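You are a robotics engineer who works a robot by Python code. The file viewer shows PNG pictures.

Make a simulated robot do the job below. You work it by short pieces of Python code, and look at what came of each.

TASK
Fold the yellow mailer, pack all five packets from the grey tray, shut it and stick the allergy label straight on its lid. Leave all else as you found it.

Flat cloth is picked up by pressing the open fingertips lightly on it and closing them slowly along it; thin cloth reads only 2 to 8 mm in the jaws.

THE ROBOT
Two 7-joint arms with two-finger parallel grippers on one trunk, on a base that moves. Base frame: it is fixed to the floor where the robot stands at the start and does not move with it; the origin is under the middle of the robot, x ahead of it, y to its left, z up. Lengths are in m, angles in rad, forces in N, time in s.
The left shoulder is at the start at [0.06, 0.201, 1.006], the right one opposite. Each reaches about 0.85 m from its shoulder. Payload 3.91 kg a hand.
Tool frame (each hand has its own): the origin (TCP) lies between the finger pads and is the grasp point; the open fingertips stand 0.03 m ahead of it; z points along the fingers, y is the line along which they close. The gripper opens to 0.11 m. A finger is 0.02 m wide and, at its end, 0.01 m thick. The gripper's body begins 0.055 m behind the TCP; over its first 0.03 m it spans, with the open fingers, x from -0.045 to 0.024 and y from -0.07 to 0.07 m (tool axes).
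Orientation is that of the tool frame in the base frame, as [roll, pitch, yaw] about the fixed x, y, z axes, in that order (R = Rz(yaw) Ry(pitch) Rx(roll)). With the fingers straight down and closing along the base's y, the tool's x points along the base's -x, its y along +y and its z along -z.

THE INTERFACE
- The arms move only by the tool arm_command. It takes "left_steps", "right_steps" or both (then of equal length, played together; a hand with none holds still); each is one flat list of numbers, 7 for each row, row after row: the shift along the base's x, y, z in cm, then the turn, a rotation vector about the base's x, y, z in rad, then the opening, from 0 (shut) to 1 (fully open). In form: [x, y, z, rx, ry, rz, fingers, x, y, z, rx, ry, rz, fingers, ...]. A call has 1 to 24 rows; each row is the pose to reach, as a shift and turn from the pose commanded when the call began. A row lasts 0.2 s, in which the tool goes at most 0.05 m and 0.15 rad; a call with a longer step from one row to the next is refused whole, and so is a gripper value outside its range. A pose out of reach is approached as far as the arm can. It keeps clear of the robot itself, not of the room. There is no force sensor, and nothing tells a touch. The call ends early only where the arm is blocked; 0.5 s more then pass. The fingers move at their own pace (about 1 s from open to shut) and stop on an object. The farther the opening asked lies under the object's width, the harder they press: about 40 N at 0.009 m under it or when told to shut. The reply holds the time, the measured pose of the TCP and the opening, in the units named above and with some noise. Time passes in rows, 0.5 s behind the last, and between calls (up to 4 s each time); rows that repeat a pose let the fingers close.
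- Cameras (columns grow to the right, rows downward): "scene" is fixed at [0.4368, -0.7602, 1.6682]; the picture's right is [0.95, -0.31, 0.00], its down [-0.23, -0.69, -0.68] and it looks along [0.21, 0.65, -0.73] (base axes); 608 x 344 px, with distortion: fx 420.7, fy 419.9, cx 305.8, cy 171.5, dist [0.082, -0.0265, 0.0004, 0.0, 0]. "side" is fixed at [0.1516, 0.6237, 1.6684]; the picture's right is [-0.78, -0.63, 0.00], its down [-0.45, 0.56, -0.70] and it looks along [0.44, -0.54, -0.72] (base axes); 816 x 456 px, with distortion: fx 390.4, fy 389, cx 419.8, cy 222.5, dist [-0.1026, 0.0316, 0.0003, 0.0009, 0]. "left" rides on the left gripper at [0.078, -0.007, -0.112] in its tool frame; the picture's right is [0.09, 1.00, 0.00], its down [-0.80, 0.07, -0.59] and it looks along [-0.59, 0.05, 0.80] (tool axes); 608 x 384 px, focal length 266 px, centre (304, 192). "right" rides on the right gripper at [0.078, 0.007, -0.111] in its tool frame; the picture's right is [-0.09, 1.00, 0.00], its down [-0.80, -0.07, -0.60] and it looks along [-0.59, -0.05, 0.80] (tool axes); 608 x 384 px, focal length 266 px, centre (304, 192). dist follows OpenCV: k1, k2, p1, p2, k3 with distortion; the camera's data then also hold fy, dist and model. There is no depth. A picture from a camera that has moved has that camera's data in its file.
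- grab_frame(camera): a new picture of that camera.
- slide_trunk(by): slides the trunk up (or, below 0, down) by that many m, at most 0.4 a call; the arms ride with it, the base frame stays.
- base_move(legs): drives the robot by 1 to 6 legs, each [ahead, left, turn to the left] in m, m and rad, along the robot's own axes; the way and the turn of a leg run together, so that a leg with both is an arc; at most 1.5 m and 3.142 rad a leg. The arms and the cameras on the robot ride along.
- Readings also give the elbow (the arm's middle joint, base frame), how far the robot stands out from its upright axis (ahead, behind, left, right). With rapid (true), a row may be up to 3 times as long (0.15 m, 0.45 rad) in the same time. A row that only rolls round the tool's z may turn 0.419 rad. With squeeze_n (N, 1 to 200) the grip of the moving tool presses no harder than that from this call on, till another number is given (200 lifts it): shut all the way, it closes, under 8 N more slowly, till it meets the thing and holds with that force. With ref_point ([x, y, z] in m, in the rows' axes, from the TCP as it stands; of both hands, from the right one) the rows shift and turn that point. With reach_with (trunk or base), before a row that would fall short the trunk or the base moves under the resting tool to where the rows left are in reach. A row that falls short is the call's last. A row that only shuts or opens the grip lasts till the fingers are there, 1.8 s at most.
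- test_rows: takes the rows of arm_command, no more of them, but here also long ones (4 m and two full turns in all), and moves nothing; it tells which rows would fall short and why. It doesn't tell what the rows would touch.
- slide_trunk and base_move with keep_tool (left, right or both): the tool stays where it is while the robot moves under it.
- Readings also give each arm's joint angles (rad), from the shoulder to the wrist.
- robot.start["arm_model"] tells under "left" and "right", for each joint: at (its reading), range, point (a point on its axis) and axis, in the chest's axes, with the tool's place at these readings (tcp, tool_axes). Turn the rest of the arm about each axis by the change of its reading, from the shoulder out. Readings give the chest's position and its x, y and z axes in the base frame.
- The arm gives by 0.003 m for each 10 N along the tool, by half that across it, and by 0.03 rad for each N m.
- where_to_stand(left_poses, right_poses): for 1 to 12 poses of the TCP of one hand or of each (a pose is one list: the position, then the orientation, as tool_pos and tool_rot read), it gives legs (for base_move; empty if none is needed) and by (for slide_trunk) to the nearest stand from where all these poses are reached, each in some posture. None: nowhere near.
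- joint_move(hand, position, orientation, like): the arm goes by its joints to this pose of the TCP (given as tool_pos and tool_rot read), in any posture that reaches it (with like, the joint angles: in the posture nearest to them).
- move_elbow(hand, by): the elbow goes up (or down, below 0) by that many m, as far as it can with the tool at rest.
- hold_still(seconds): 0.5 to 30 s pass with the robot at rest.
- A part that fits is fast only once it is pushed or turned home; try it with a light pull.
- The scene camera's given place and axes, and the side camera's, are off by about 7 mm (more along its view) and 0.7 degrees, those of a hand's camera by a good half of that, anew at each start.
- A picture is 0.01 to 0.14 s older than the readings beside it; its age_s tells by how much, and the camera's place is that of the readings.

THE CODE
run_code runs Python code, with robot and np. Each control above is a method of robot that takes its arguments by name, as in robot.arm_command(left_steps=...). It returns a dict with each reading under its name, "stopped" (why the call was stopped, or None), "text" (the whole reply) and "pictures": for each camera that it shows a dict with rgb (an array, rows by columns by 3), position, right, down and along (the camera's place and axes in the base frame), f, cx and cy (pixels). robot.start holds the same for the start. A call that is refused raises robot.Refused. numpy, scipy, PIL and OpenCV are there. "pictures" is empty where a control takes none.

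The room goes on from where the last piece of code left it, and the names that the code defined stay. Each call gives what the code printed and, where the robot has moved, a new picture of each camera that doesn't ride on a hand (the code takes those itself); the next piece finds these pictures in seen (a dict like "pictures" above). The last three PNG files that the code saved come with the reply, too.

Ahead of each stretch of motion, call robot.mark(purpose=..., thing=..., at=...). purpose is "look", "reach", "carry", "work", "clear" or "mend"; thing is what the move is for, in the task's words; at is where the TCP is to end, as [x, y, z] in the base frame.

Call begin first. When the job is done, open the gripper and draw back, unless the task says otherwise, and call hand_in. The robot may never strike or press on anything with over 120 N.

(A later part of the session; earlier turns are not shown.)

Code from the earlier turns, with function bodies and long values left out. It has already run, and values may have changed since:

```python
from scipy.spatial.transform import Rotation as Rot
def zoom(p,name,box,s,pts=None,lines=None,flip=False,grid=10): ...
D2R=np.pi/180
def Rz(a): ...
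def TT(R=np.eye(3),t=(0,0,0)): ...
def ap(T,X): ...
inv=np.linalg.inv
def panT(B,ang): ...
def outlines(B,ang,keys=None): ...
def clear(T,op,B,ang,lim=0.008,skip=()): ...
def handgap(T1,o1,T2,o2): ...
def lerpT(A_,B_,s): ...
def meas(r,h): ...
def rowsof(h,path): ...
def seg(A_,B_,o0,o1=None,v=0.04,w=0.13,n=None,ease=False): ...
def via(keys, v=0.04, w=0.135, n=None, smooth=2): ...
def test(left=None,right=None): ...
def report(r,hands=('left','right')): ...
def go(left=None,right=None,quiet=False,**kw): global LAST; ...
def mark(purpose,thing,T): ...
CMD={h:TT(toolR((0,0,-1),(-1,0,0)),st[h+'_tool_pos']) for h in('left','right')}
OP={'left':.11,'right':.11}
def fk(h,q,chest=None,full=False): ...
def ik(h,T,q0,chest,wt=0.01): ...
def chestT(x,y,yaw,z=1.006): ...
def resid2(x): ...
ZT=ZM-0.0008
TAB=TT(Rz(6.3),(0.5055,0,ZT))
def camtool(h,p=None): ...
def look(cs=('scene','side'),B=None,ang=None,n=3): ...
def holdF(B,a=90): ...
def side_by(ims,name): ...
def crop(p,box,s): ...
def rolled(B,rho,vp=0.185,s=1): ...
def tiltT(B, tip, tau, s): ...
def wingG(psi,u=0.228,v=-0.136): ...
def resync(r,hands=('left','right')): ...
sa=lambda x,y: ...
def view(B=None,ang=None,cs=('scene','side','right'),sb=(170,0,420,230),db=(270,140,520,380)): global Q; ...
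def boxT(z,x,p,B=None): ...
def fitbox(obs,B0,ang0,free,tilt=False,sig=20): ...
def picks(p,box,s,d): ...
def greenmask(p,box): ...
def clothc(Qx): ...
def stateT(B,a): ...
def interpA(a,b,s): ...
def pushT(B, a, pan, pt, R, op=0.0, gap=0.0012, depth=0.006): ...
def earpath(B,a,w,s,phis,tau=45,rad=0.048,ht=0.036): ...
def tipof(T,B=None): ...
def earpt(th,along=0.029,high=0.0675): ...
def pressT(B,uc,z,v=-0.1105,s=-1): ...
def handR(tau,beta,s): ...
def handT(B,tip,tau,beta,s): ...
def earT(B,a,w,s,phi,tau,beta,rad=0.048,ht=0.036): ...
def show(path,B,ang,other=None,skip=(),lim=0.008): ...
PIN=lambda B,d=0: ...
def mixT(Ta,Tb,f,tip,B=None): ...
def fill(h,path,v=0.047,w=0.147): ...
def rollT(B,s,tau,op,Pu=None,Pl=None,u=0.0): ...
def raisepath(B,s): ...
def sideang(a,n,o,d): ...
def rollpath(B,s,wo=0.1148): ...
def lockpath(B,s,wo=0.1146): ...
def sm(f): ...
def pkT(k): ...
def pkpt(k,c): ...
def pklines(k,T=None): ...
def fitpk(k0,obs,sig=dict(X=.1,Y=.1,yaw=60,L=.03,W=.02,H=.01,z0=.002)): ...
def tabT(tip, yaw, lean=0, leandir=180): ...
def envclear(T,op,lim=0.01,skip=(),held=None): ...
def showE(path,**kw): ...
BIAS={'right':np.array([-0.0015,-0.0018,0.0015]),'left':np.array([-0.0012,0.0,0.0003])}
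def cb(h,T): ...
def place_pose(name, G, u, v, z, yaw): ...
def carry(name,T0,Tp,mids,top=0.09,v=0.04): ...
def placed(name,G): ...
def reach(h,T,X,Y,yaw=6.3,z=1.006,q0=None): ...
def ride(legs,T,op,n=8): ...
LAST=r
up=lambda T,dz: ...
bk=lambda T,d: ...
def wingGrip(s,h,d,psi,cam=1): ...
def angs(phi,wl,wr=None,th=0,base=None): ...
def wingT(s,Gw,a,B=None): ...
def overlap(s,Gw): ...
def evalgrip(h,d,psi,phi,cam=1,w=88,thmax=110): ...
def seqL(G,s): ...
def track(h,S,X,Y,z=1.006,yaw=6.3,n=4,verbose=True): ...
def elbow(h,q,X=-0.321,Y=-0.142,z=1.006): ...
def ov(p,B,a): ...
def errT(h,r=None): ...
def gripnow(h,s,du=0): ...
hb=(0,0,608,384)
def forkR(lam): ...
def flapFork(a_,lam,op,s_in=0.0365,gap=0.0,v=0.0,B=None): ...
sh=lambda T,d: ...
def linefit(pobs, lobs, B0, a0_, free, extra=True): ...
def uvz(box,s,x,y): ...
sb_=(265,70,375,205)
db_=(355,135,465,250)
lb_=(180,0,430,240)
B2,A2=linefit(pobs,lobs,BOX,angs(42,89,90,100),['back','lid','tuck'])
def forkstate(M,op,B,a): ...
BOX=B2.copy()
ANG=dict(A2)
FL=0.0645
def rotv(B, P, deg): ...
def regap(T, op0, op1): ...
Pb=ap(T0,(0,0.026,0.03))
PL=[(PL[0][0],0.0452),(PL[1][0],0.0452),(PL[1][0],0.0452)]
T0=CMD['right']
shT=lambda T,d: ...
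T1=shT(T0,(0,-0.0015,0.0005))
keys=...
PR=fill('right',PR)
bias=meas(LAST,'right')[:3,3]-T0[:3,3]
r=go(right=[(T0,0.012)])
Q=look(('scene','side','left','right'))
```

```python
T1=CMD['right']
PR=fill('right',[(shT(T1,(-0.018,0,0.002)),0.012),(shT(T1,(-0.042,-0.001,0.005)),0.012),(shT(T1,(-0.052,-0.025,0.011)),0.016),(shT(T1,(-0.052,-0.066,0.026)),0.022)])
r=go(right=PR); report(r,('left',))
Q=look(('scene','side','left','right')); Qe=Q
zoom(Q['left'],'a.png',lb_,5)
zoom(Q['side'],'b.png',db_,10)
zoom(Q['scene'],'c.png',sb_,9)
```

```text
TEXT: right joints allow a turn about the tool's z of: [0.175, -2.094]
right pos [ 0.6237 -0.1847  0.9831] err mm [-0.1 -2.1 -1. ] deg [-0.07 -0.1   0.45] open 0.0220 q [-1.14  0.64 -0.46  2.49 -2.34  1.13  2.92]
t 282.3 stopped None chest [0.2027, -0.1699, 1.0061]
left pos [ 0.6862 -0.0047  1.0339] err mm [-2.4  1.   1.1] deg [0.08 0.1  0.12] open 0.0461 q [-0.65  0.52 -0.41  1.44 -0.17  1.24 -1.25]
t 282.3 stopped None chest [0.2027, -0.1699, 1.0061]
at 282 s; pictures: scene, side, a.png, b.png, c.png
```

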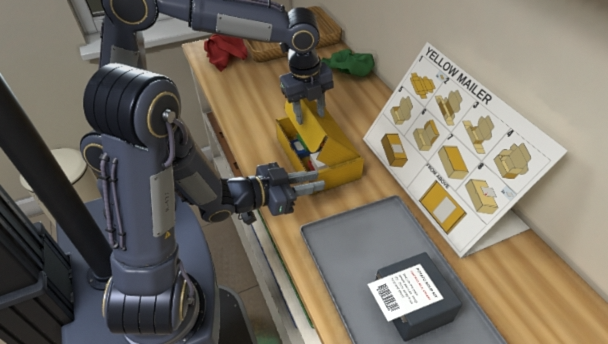

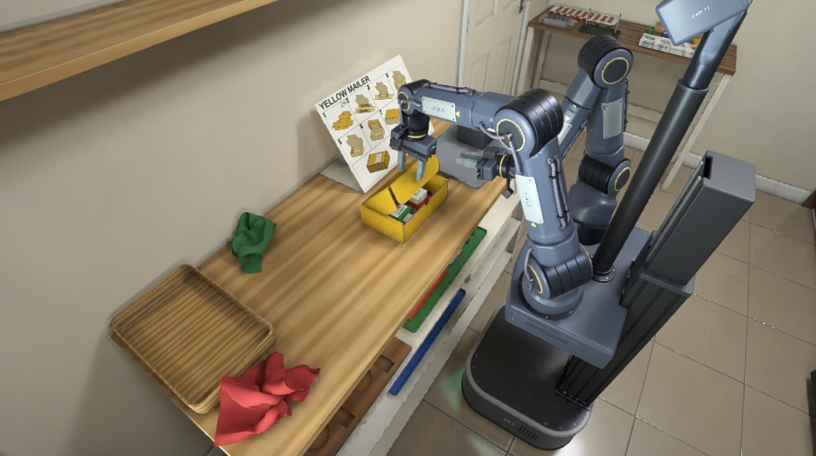

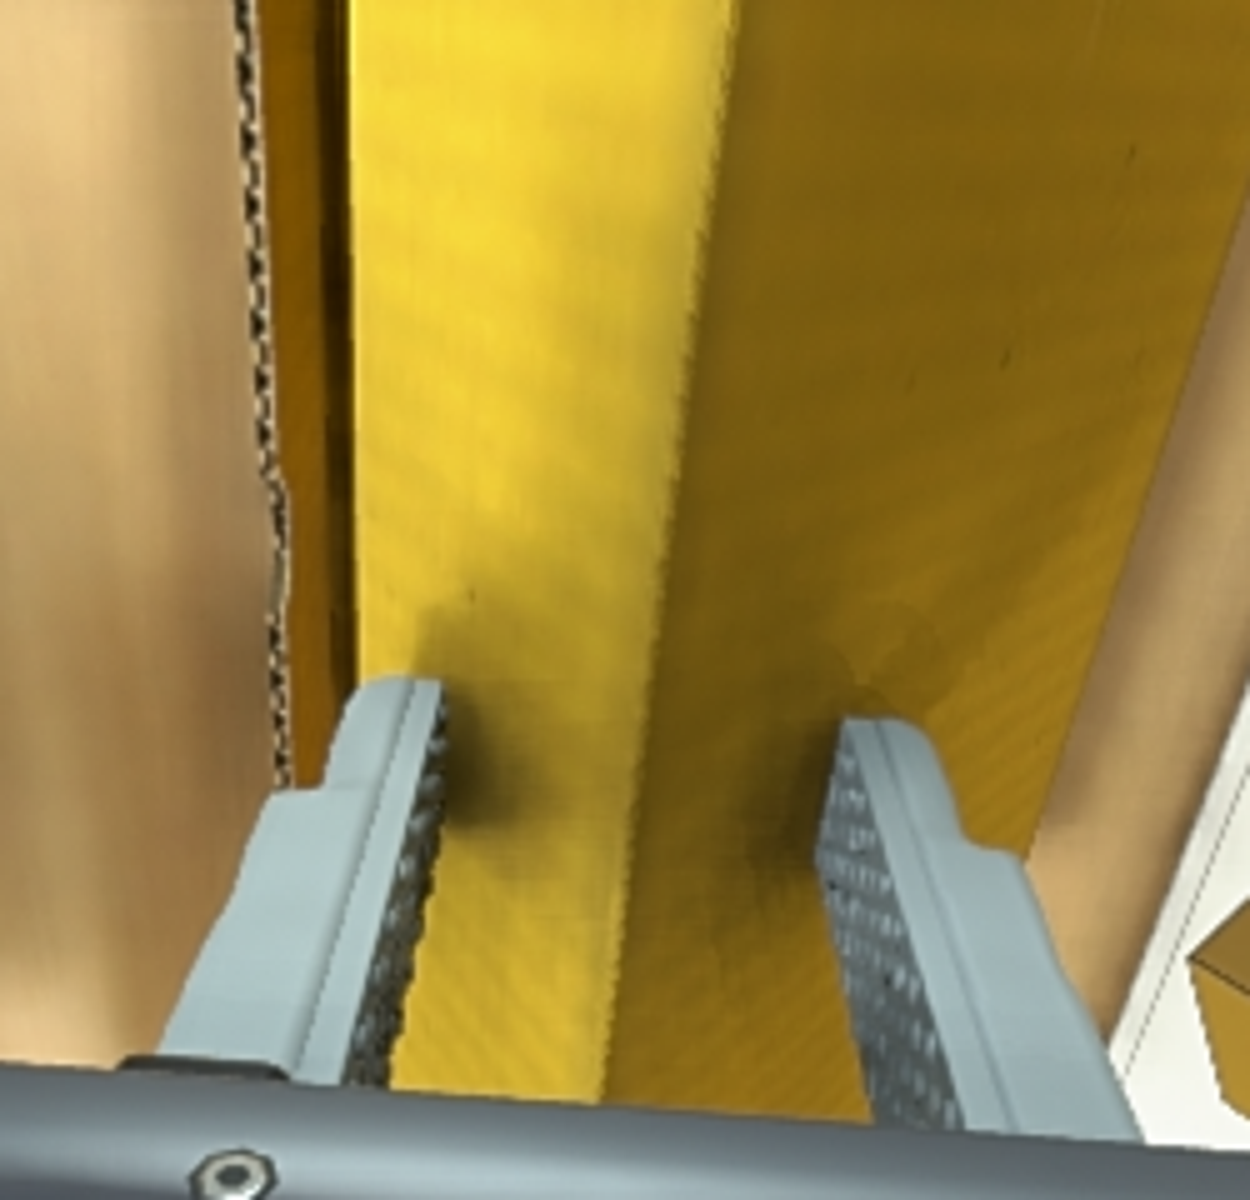

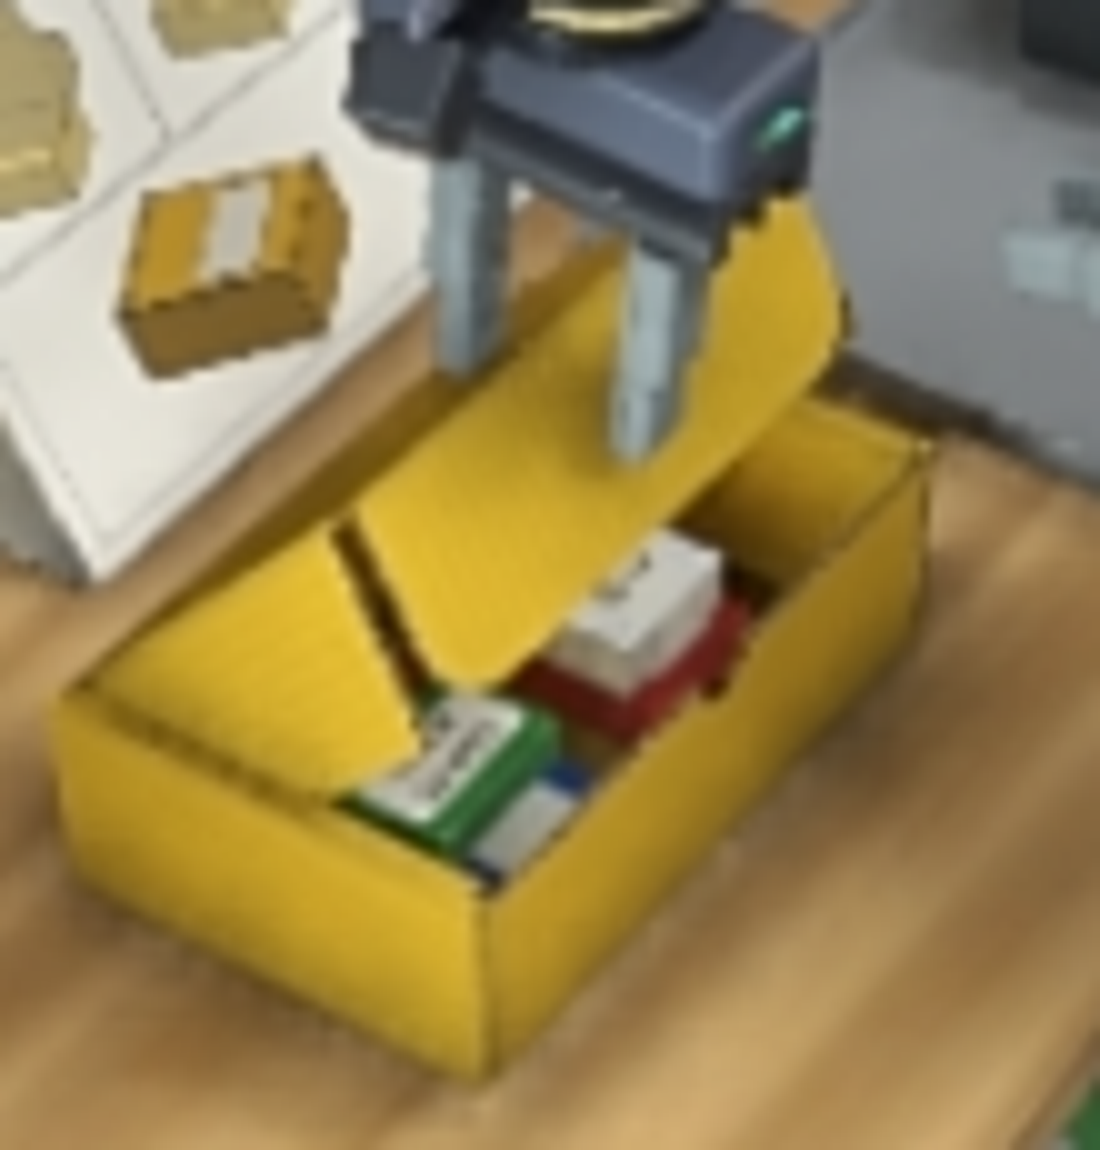

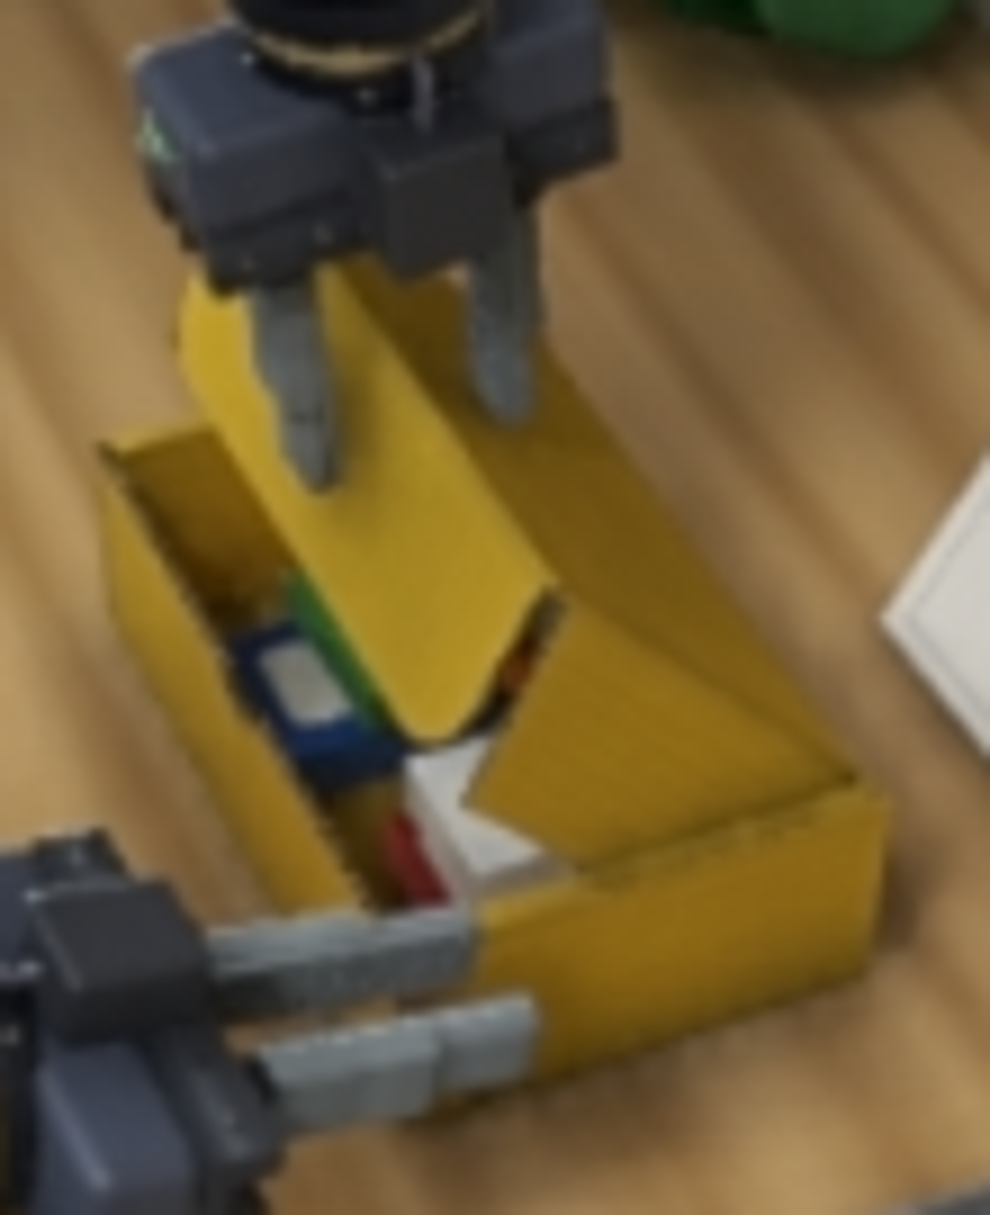

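```python
zoom(Qe['right'],'a.png',hb,2.5,lines=ov(Qe['right'],BOX,ANG))
```

```text
at 282 s; pictures: a.png
```

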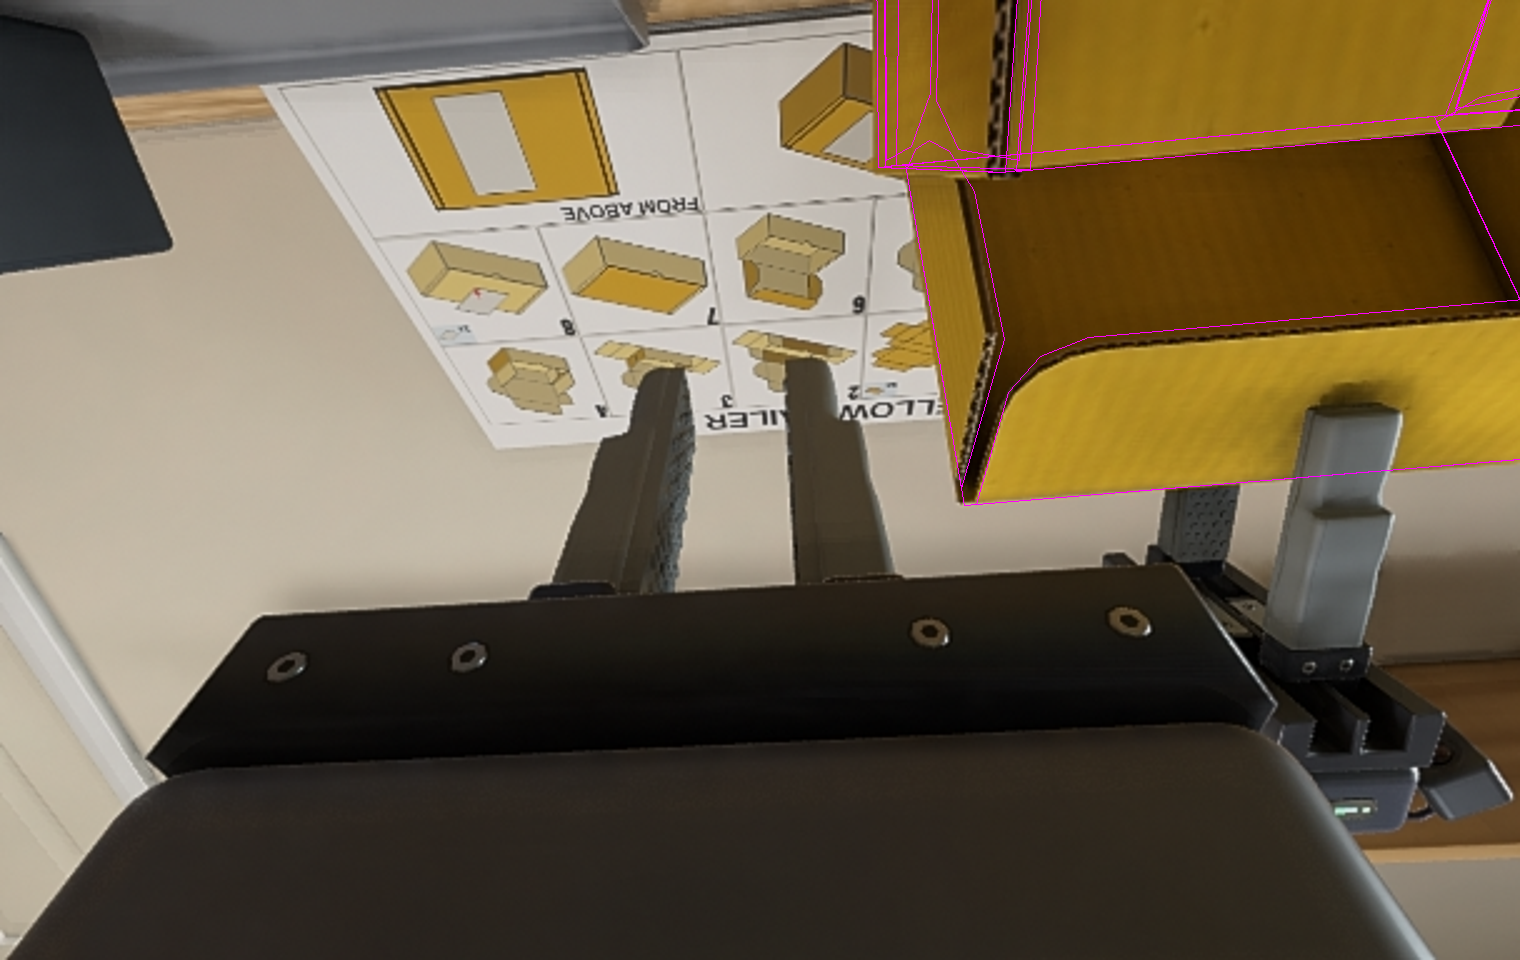

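```python
pobs=picks(Qe['scene'],sb_,9,{'oBR':(890,797),('base',0.0725,-0.1135):(868,972),'oFL':(100,440),'lidfR':(552,585),('wingR',0.277,-0.103):(572,606),'wingR':(462,803)})
pobs+=picks(Qe['side'],db_,10,{'oBL':(55,705),('base',0.0725,0.1135):(72,880),('base',-0.0725,0.1135):(482,1085),'oFL':(484,902),('wingL',0.277,0.103):(330,533),'wingL':(422,750),('base',-0.0725,-0.1135):(920,625),'oFR':(932,443),'lidfL':(352,510)})
pl=Qe['left']; prr=Qe['right']
pobs+=picks(prr,hb,2.5,{'oFR':(990,178),'wingR':(992,335),'lidfR':(978,500)})
lobs=[(pl,'lid',(0.2833,-0.1,-0.0005),(0.2833,0.1,-0.0005),uvz(lb_,5,*xy)) for xy in [(735,10),(665,560),(603,1095)]]
lobs+=[(pl,'tuck',('tip',-0.1,-0.0008),('tip',0.1,-0.0008),uvz(lb_,5,*xy)) for xy in [(349,10),(358,670)]]
lobs+=[(pl,'lid',(0.143,-0.1,-0.0008),(0.143,0.1,-0.0008),uvz(lb_,5,*xy)) for xy in [(1245,190),(1030,855)]]
lobs+=[(pl,'front',(-0.143,-0.1,0),(-0.143,0.1,0),uvz(lb_,5,*xy)) for xy in [(243,10),(265,450),(283,780)]]
lobs+=[(prr,'tuck',('tip',-0.1),('tip',0.1),uvz(hb,2.5,*xy)) for xy in [(1110,346),(1510,313)]]
lobs+=[(prr,'front',(-0.143,-0.1,-0.0008),(-0.143,0.1,-0.0008),uvz(hb,2.5,*xy)) for xy in [(1040,174),(1495,128)]]
lobs+=[(Qe['scene'],'tuck',('tip',-0.1),('tip',0.1),uvz(sb_,9,*xy)) for xy in [(215,425),(385,705)]]
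lobs+=[(Qe['side'],'tuck',('tip',-0.1),('tip',0.1),uvz(db_,10,*xy)) for xy in [(535,655),(795,405)]]
B2,A2=linefit(pobs,lobs,BOX,ANG,['back','lid','tuck','front'])
M=lerpT(meas(LAST,'left'),camtool('left'),0.5); forkstate(M,0.046,B2,A2)
def margins(B,a):
    T=panT(B,a); Hh=ap(T['lid'],(0.143,0,0)); tip=ap(T['tuck'],(0.283+FL,0,-0.0008)); W=ap(T['front'],(-0.143,0,0.0008))
    print('tip radius',np.linalg.norm(tip-Hh).round(4),'wall radius',np.linalg.norm(W-Hh).round(4),'tip in box',ap(inv(B),tip).round(4),'wall',ap(inv(B),W).round(4),'corner heights',(ap(B,[(-.0715,0,0),(.0715,0,0)])[:,2]-ZT).round(4))
margins(B2,A2)
```

```text
pose [ 0.2014 -0.0273  0.0014] [-0.6  1.  -1.3] {'back': 91.4, 'lid': 41.9, 'tuck': 109.9, 'front': 89.3} flap 0.0651
[0.1 0.6 0.6 1.1 1.4 1.3 1.  1.1 0.8 0.7 1.1 0.7 0.6 0.4 1.  0.1 1.1 2.9] [ 0.3 -0.1  0.6  0.4  0.4 -0.2  0.1  0.  -0.1  0.1  0.   0.8  0.3 -0.2 -0.8 -1.3 -0.9 -1.1]
front inner corners: from crease [0.0374 0.0373] v [-0.01  0.01] gap [0.0006 0.0009]
back inner corners: from crease [-0.0393 -0.039 ] v [-0.009  0.011] gap [0.0001 0.0001]
tip radius 0.1335 wall radius 0.1413 tip in box [-0.0561  0.      0.1162] wall [-0.0716  0.      0.0715] corner heights [0.0026 0.0001]
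at 282 s; pictures: none, as the robot has not moved
```

```python
GF=inv(panT(B2,A2)['lid'])@M
BOX=TAB@TT(Rz(-1.3),(0.2012,-0.0272,0.0008)); ANG=dict(A2); print(ANG)
BIAS['left']=np.array([-0.0014,0.0006,-0.0002])
def lidT(phi,G): return panT(BOX,angs(phi,89,89,110))['lid']@G
phs=[46,49,53,57,61,65,69]
PL=[(cb('left',lidT(p_,GF)),OP['left']) for p_ in phs]
print(tipof(CMD['left'],BOX),tipof(cb('left',lidT(44.2,GF)),BOX))
for (T,o),p_ in zip(PL,phs): print(p_,tipof(T,BOX),clear(TT(t=BIAS['left'])@T,0.046,BOX,angs(p_,89,89,110),lim=0.012),round(handgap(T,o,CMD['right'],OP['right']),3))
print(test(left=PL))
mark('work','lid of the yellow mailer',PL[-1][0])
r=go(left=PL); ANG=angs(69,89,89,110)
Q=look(('scene','side','left','right')); Qe=Q
zoom(Q['left'],'a.png',hb,2.5,lines=ov(Q['left'],BOX,ANG))
zoom(Q['side'],'b.png',db_,10)
zoom(Q['scene'],'c.png',sb_,9,lines=outlines(BOX,ANG))
```

```text
{'front': np.float64(89.29390186428063), 'back': np.float64(91.41415407208147), 'earFR': 90, 'earBR': 90, 'earFL': 90, 'lid': np.float64(41.86086366274104), 'earBL': 90, 'outR': 90, 'spR': 90.0, 'inR': 90.0, 'outL': 90, 'spL': 90.0, 'inL': 90.0, 'wingL': 89, 'wingR': 90, 'tuck': np.float64(109.87539435986533)}
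[-0.0172  0.0009  0.1428] [-0.0214 -0.0004  0.1419]
46 [-0.0236 -0.0004  0.1389] {'tip+:lid': 1.1, 'tip-:tuck': 2.6} 0.121
49 [-0.027  -0.0004  0.1339] {'tip+:lid': 1.1, 'tip-:tuck': 2.6} 0.114
53 [-0.0311 -0.0004  0.1269] {'tip+:lid': 1.1, 'tip-:tuck': 2.6} 0.105
57 [-0.0347 -0.0004  0.1196] {'tip+:lid': 1.1, 'tip-:tuck': 2.6} 0.094
61 [-0.0378 -0.0004  0.1121] {'tip+:lid': 1.1, 'tip-:tuck': 2.6} 0.085
65 [-0.0403 -0.0004  0.1044] {'tip+:lid': 1.1, 'tip-:tuck': 2.6} 0.078
69 [-0.0423 -0.0004  0.0966] {'tip-:front': 7.9, 'tip+:lid': 1.1, 'tip-:tuck': 2.6} 0.072
every row is in reach
TEXT: left joints allow a turn about the tool's z of: [2.443, -5.061]
left pos [ 0.6478 -0.0109  0.9827] err mm [-2.9 -0.1  0.5] deg [0.01 0.25 0.07] open 0.0461 q [-1.    0.35 -0.65  2.04 -0.63  0.5  -0.76]
t 284.2 stopped None chest [0.2036, -0.1698, 1.0054]
at 284 s; pictures: scene, side, a.png, b.png, c.png
```

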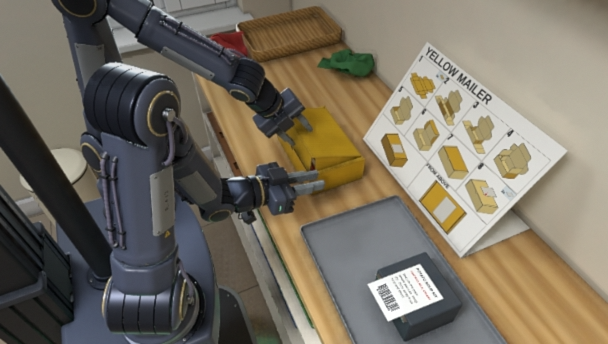

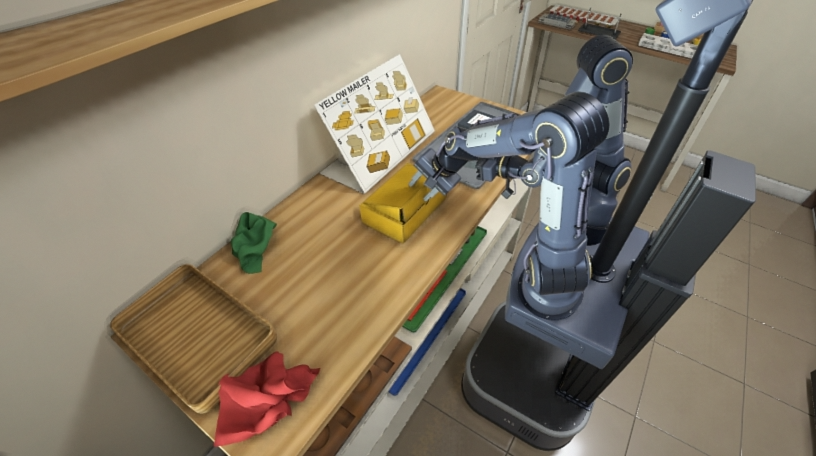

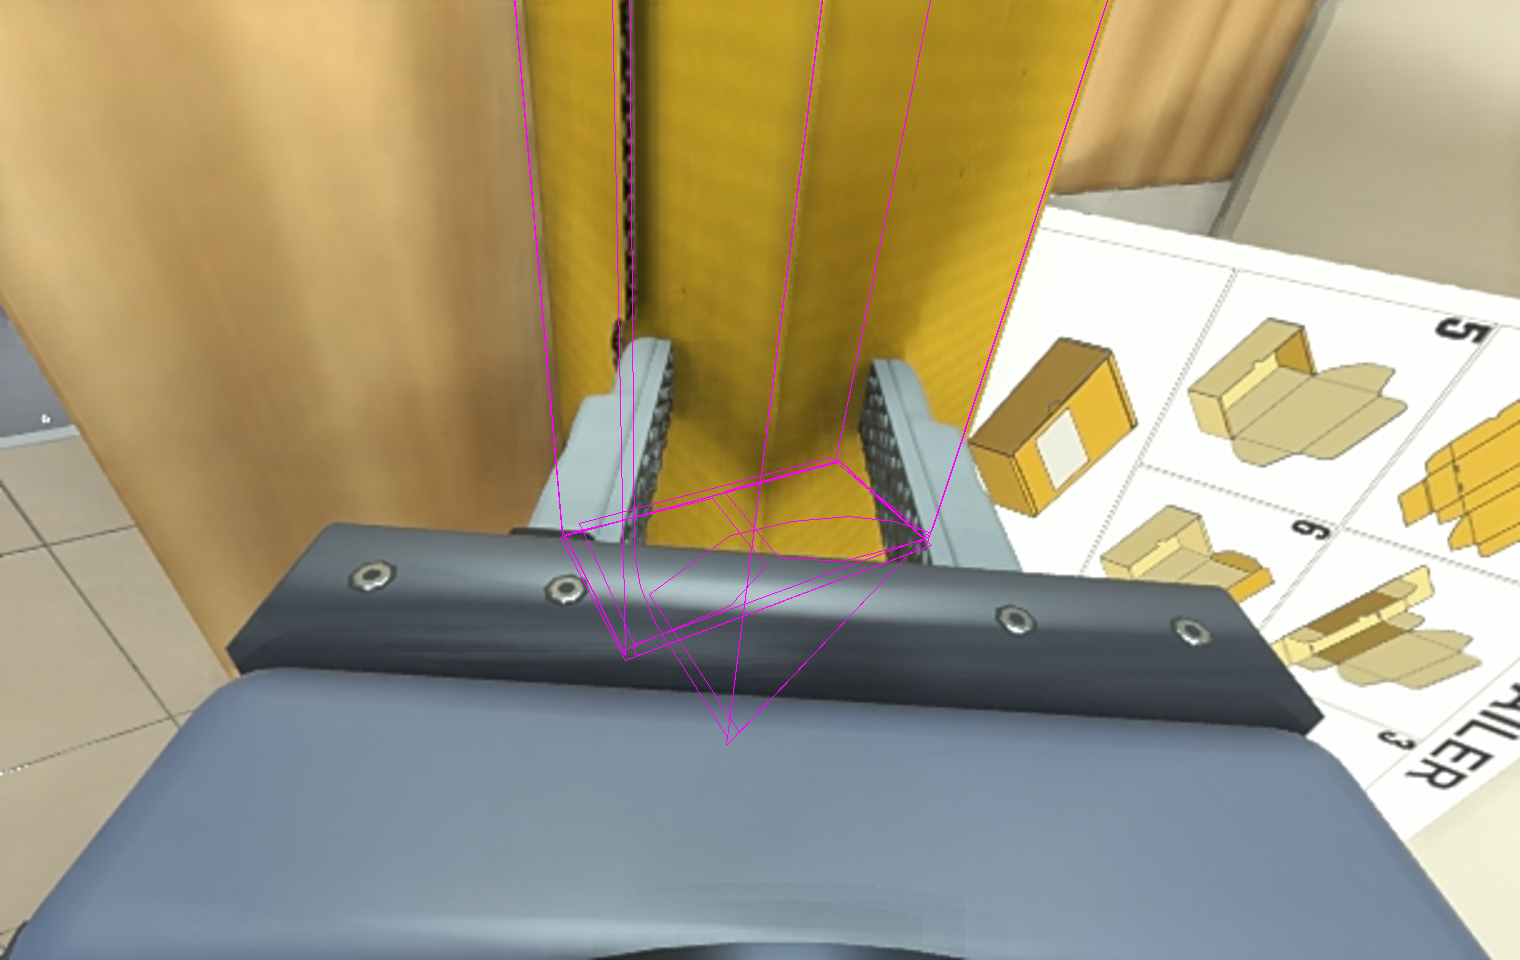

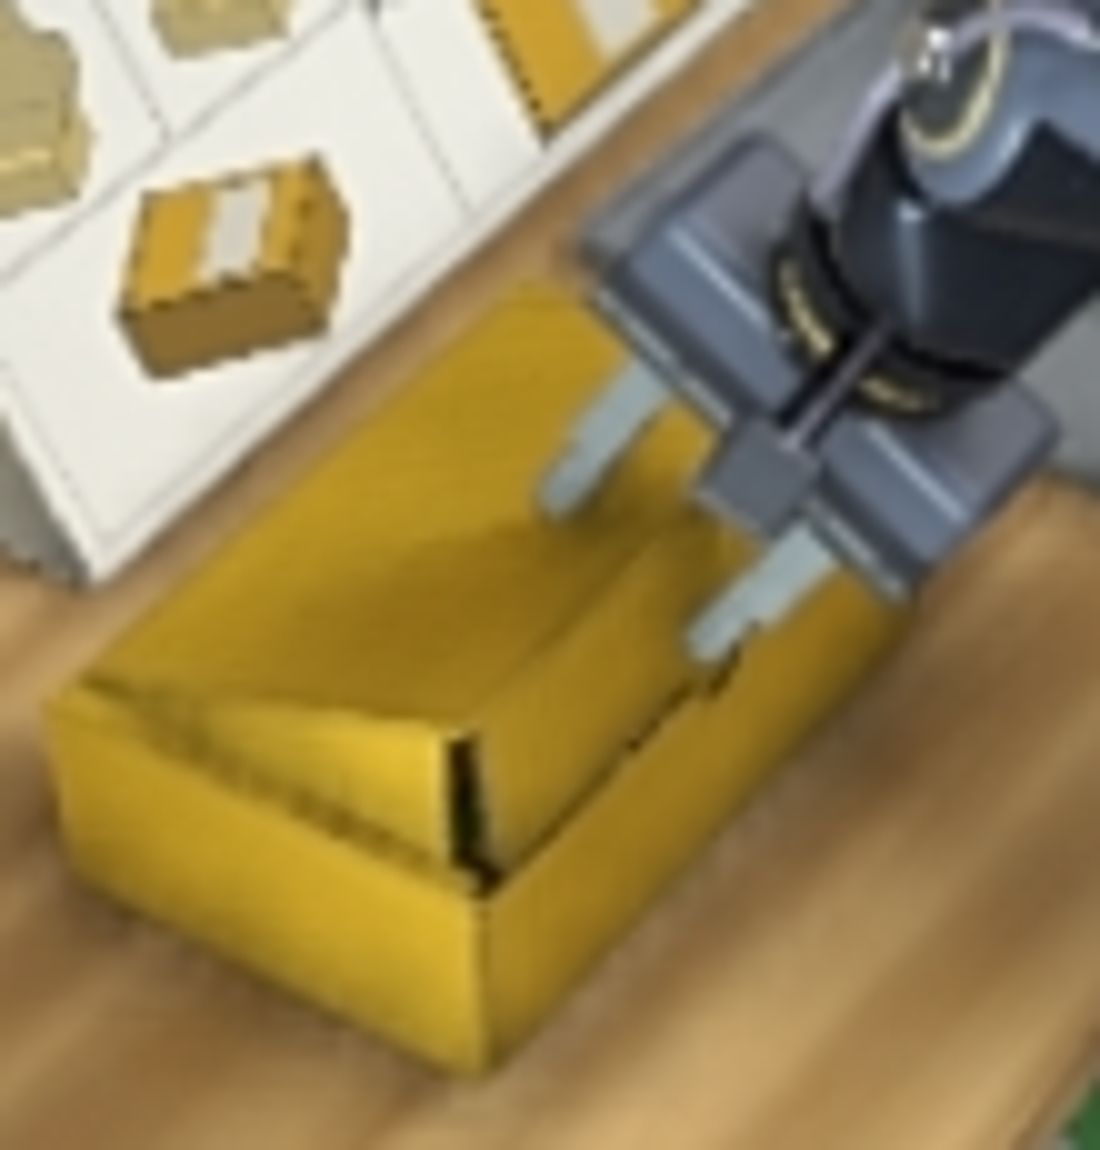

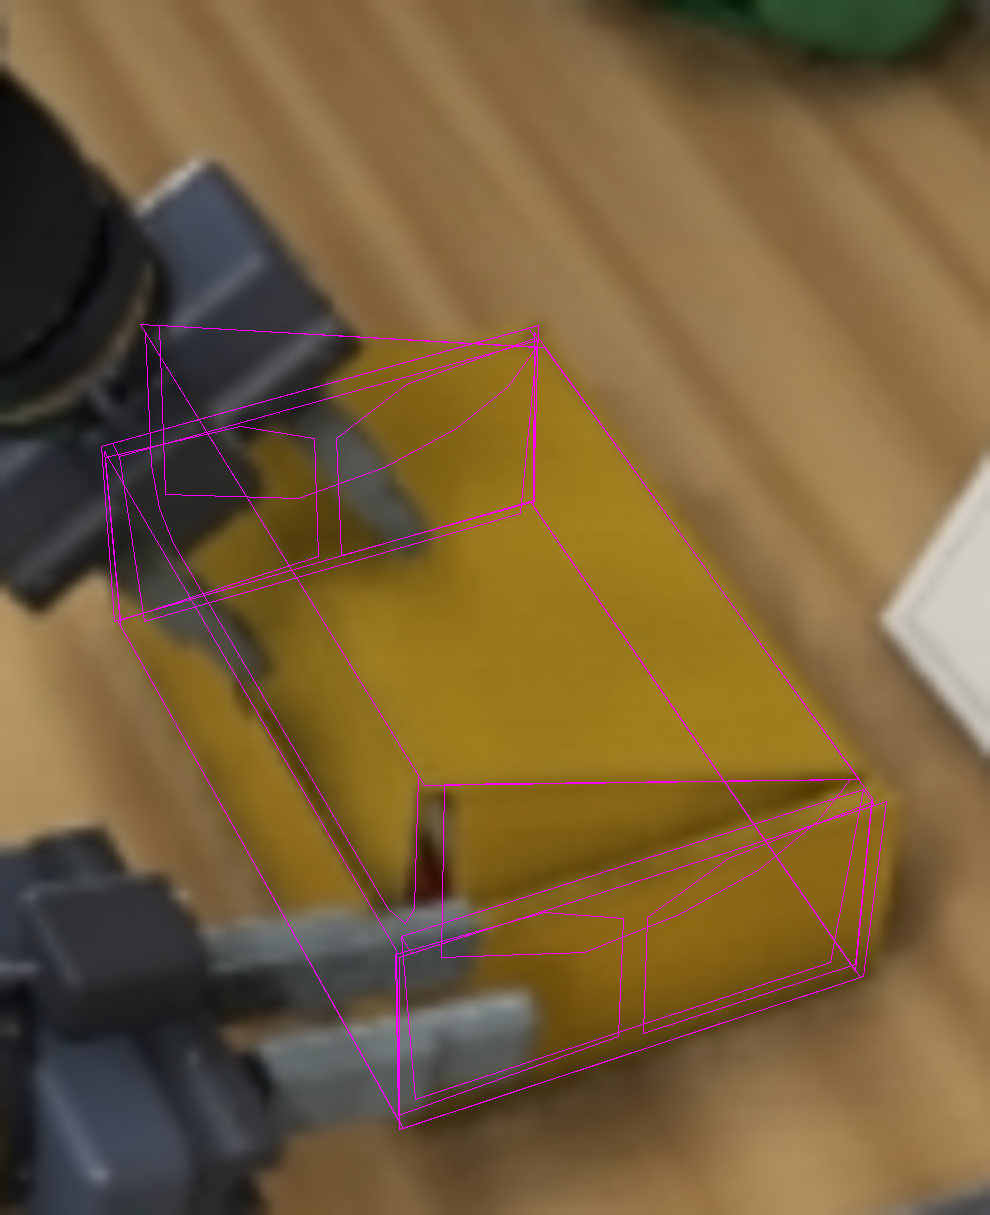

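```python
pobs=picks(Qe['scene'],sb_,9,{'oBR':(900,798),('base',0.0725,-0.1135):(872,972),'lidfR':(420,780),('wingR',0.277,-0.103):(445,790)})
pobs+=picks(Qe['side'],db_,10,{'oBL':(45,705),('base',0.0725,0.1135):(70,880),('base',-0.0725,0.1135):(482,1082),'oFL':(480,900),('wingL',0.277,0.103):(442,738),'lidfL':(472,728)})
pl=Qe['left']
lobs=[(pl,'lid',(0.2833,-0.1,-0.0005),(0.2833,0.1,-0.0005),uvz(hb,2.5,*xy)) for xy in [(826,10),(775,380)]]
lobs+=[(pl,'lid',(0.143,-0.1,-0.0008),(0.143,0.1,-0.0008),uvz(hb,2.5,*xy)) for xy in [(1110,10),(972,410)]]
lobs+=[(pl,'front',(-0.143,-0.1,0),(-0.143,0.1,0),uvz(hb,2.5,*xy)) for xy in [(625,10),(630,300)]]
lobs+=[(pl,'front',(-0.0715,-0.1,-0.0008),(-0.0715,0.1,-0.0008),uvz(hb,2.5,*xy)) for xy in [(530,10),(560,430)]]
B2,A2=linefit(pobs,lobs,BOX,ANG,['back','lid','front'])
M=lerpT(meas(LAST,'left'),camtool('left'),0.5); forkstate(M,0.046,B2,A2); margins(B2,A2)
print('hinge',ap(inv(TAB)@panT(B2,A2)['lid'],(0.143,0,0)), 'hand to lid',(Rot.from_matrix((inv(panT(B2,A2)['lid'])@M)[:3,:3]).as_euler('xyz')/D2R).round(1))
print('back contact in TAB',ap(inv(TAB)@M,(0,0.023,0.03)))
```

```text
pose [ 0.2049 -0.0262  0.0001] [ 0.2  0.2 -1.3] {'back': 93.1, 'lid': 66.6, 'front': 88.4} flap 0.067
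[0.4 0.1 0.3 0.4 1.6 0.9 0.6 1.1 0.9 0.6] [ 0.5 -0.1  0.2 -0.8 -0.4  0.4  1.  -0.2]
front inner corners: from crease [0.035 0.035] v [-0.011  0.009] gap [0.0035 0.0038]
back inner corners: from crease [-0.0363 -0.036 ] v [-0.01  0.01] gap [0.001  0.0009]
tip radius 0.1334 wall radius 0.1404 tip in box [-0.0648  0.      0.0556] wall [-0.0727 -0.      0.0715] corner heights [ 0.0003 -0.0002]
hinge [ 0.2728 -0.028   0.0712] hand to lid [-51.9  -0.3  89. ]
back contact in TAB [ 0.1762 -0.0263  0.1094]
at 284 s; pictures: none, as the robot has not moved
```

```python
BOX=TAB@TT(Rz(-1.3),(0.2046,-0.0263,0.0007)); ANG=dict(A2); ANG.update(back=92.8,front=88.6)
Hh=ap(panT(BOX,ANG)['lid'],(0.143,0,0)); print(ap(inv(TAB),Hh))
T0=CMD['left']; op0=OP['left']; Pb=ap(T0,(0,op0/2,0.03))
lam0=np.degrees(np.arctan2((inv(BOX)@T0)[0,2],-(inv(BOX)@T0)[2,2])); print('lean',lam0)
def closeT(phi,lam,op):
    R1=rotv(BOX,Hh,phi-69.3); P=ap(R1,Pb)
    return rotv(BOX,P,lam-lam0-(phi-69.3))@R1@regap(T0,op0,op)
steps=[(70,26,0.054),(72,20,0.054),(75,15,0.054),(79,10,0.054),(83,6,0.054),(86.5,3,0.054),(89,1,0.054),(90.5,0,0.054),(91,0,0.054)]
PL=[(closeT(*s_),s_[2]) for s_ in steps]
b=errT('left')
for (T,o),s_ in zip(PL,steps):
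    ph=s_[0]; th=np.interp(ph,[69,80,90],[103,98,90])
    print(s_,tipof(TT(t=b)@T,BOX),clear(TT(t=b)@T,o,BOX,angs(ph,89,89,th),lim=0.008))
print(test(left=PL))
```

```text
[ 0.2726 -0.0278  0.0721]
lean 31.618342395737997
(70, 26, 0.054) [-0.0534 -0.001   0.0957] {'tip+:lid': 1.4}
(72, 20, 0.054) [-0.0557 -0.001   0.0949] {'tip+:lid': 1.5}
(75, 15, 0.054) [-0.058  -0.001   0.0921] {'tip+:lid': 1.5}
(79, 10, 0.054) [-0.0601 -0.001   0.0875] {'tip+:lid': 1.6}
(83, 6, 0.054) [-0.0616 -0.001   0.0824] {'tip+:lid': 1.7}
(86.5, 3, 0.054) [-0.0624 -0.001   0.0776] {'tip+:lid': 1.6}
(89, 1, 0.054) [-0.0626 -0.001   0.0742] {'tip+:lid': 1.5}
(90.5, 0, 0.054) [-0.0627 -0.001   0.072 ] {'tip+:lid': 1.3}
(91, 0, 0.054) [-0.0627 -0.001   0.0711] {'tip+:lid': 1.3}
every row is in reach
at 284 s; pictures: scene, side
```

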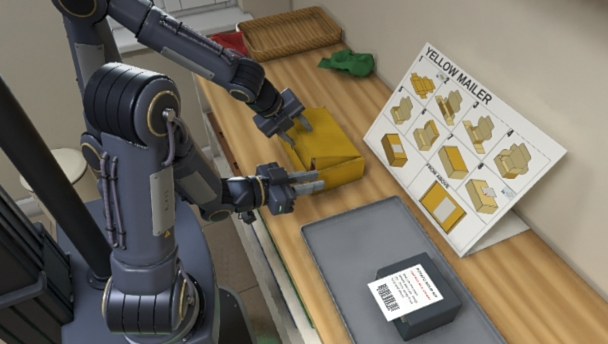

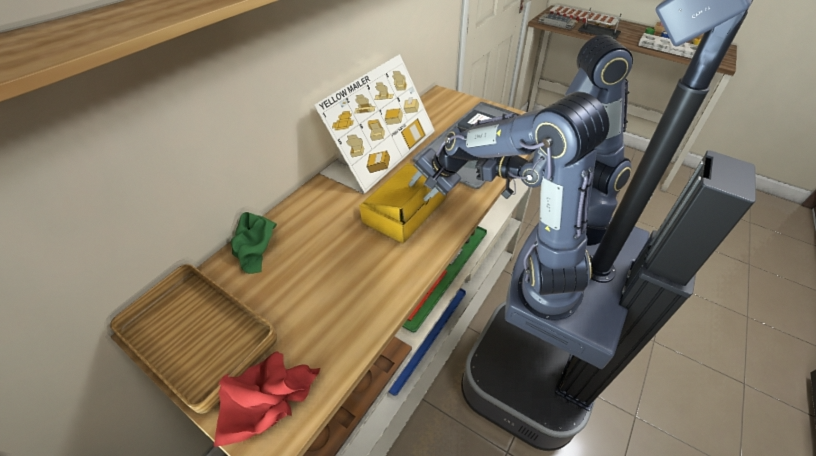

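```python
mark('work','lid of the yellow mailer',PL[-1][0])
r=go(left=PL); ANG=angs(90.5,89,89,90)
print(tipof(meas(r,'left'),BOX))
Q=look(('scene','side','left','right')); Qe=Q
zoom(Q['left'],'a.png',hb,2.5)
zoom(Q['side'],'b.png',db_,10)
zoom(Q['scene'],'c.png',sb_,9)
```

```text
TEXT: left joints allow a turn about the tool's z of: [2.094, -4.189]
left pos [ 0.6504 -0.0105  0.9635] err mm [-1.2  0.2  2.5] deg [0.09 0.22 0.11] open 0.0542 q [-0.64  0.55 -0.4   1.64 -0.16  1.1  -1.22]
t 286.4 stopped None chest [0.204, -0.1697, 1.0054]
[-0.0618 -0.001   0.0735]
at 286 s; pictures: scene, side, a.png, b.png, c.png
```

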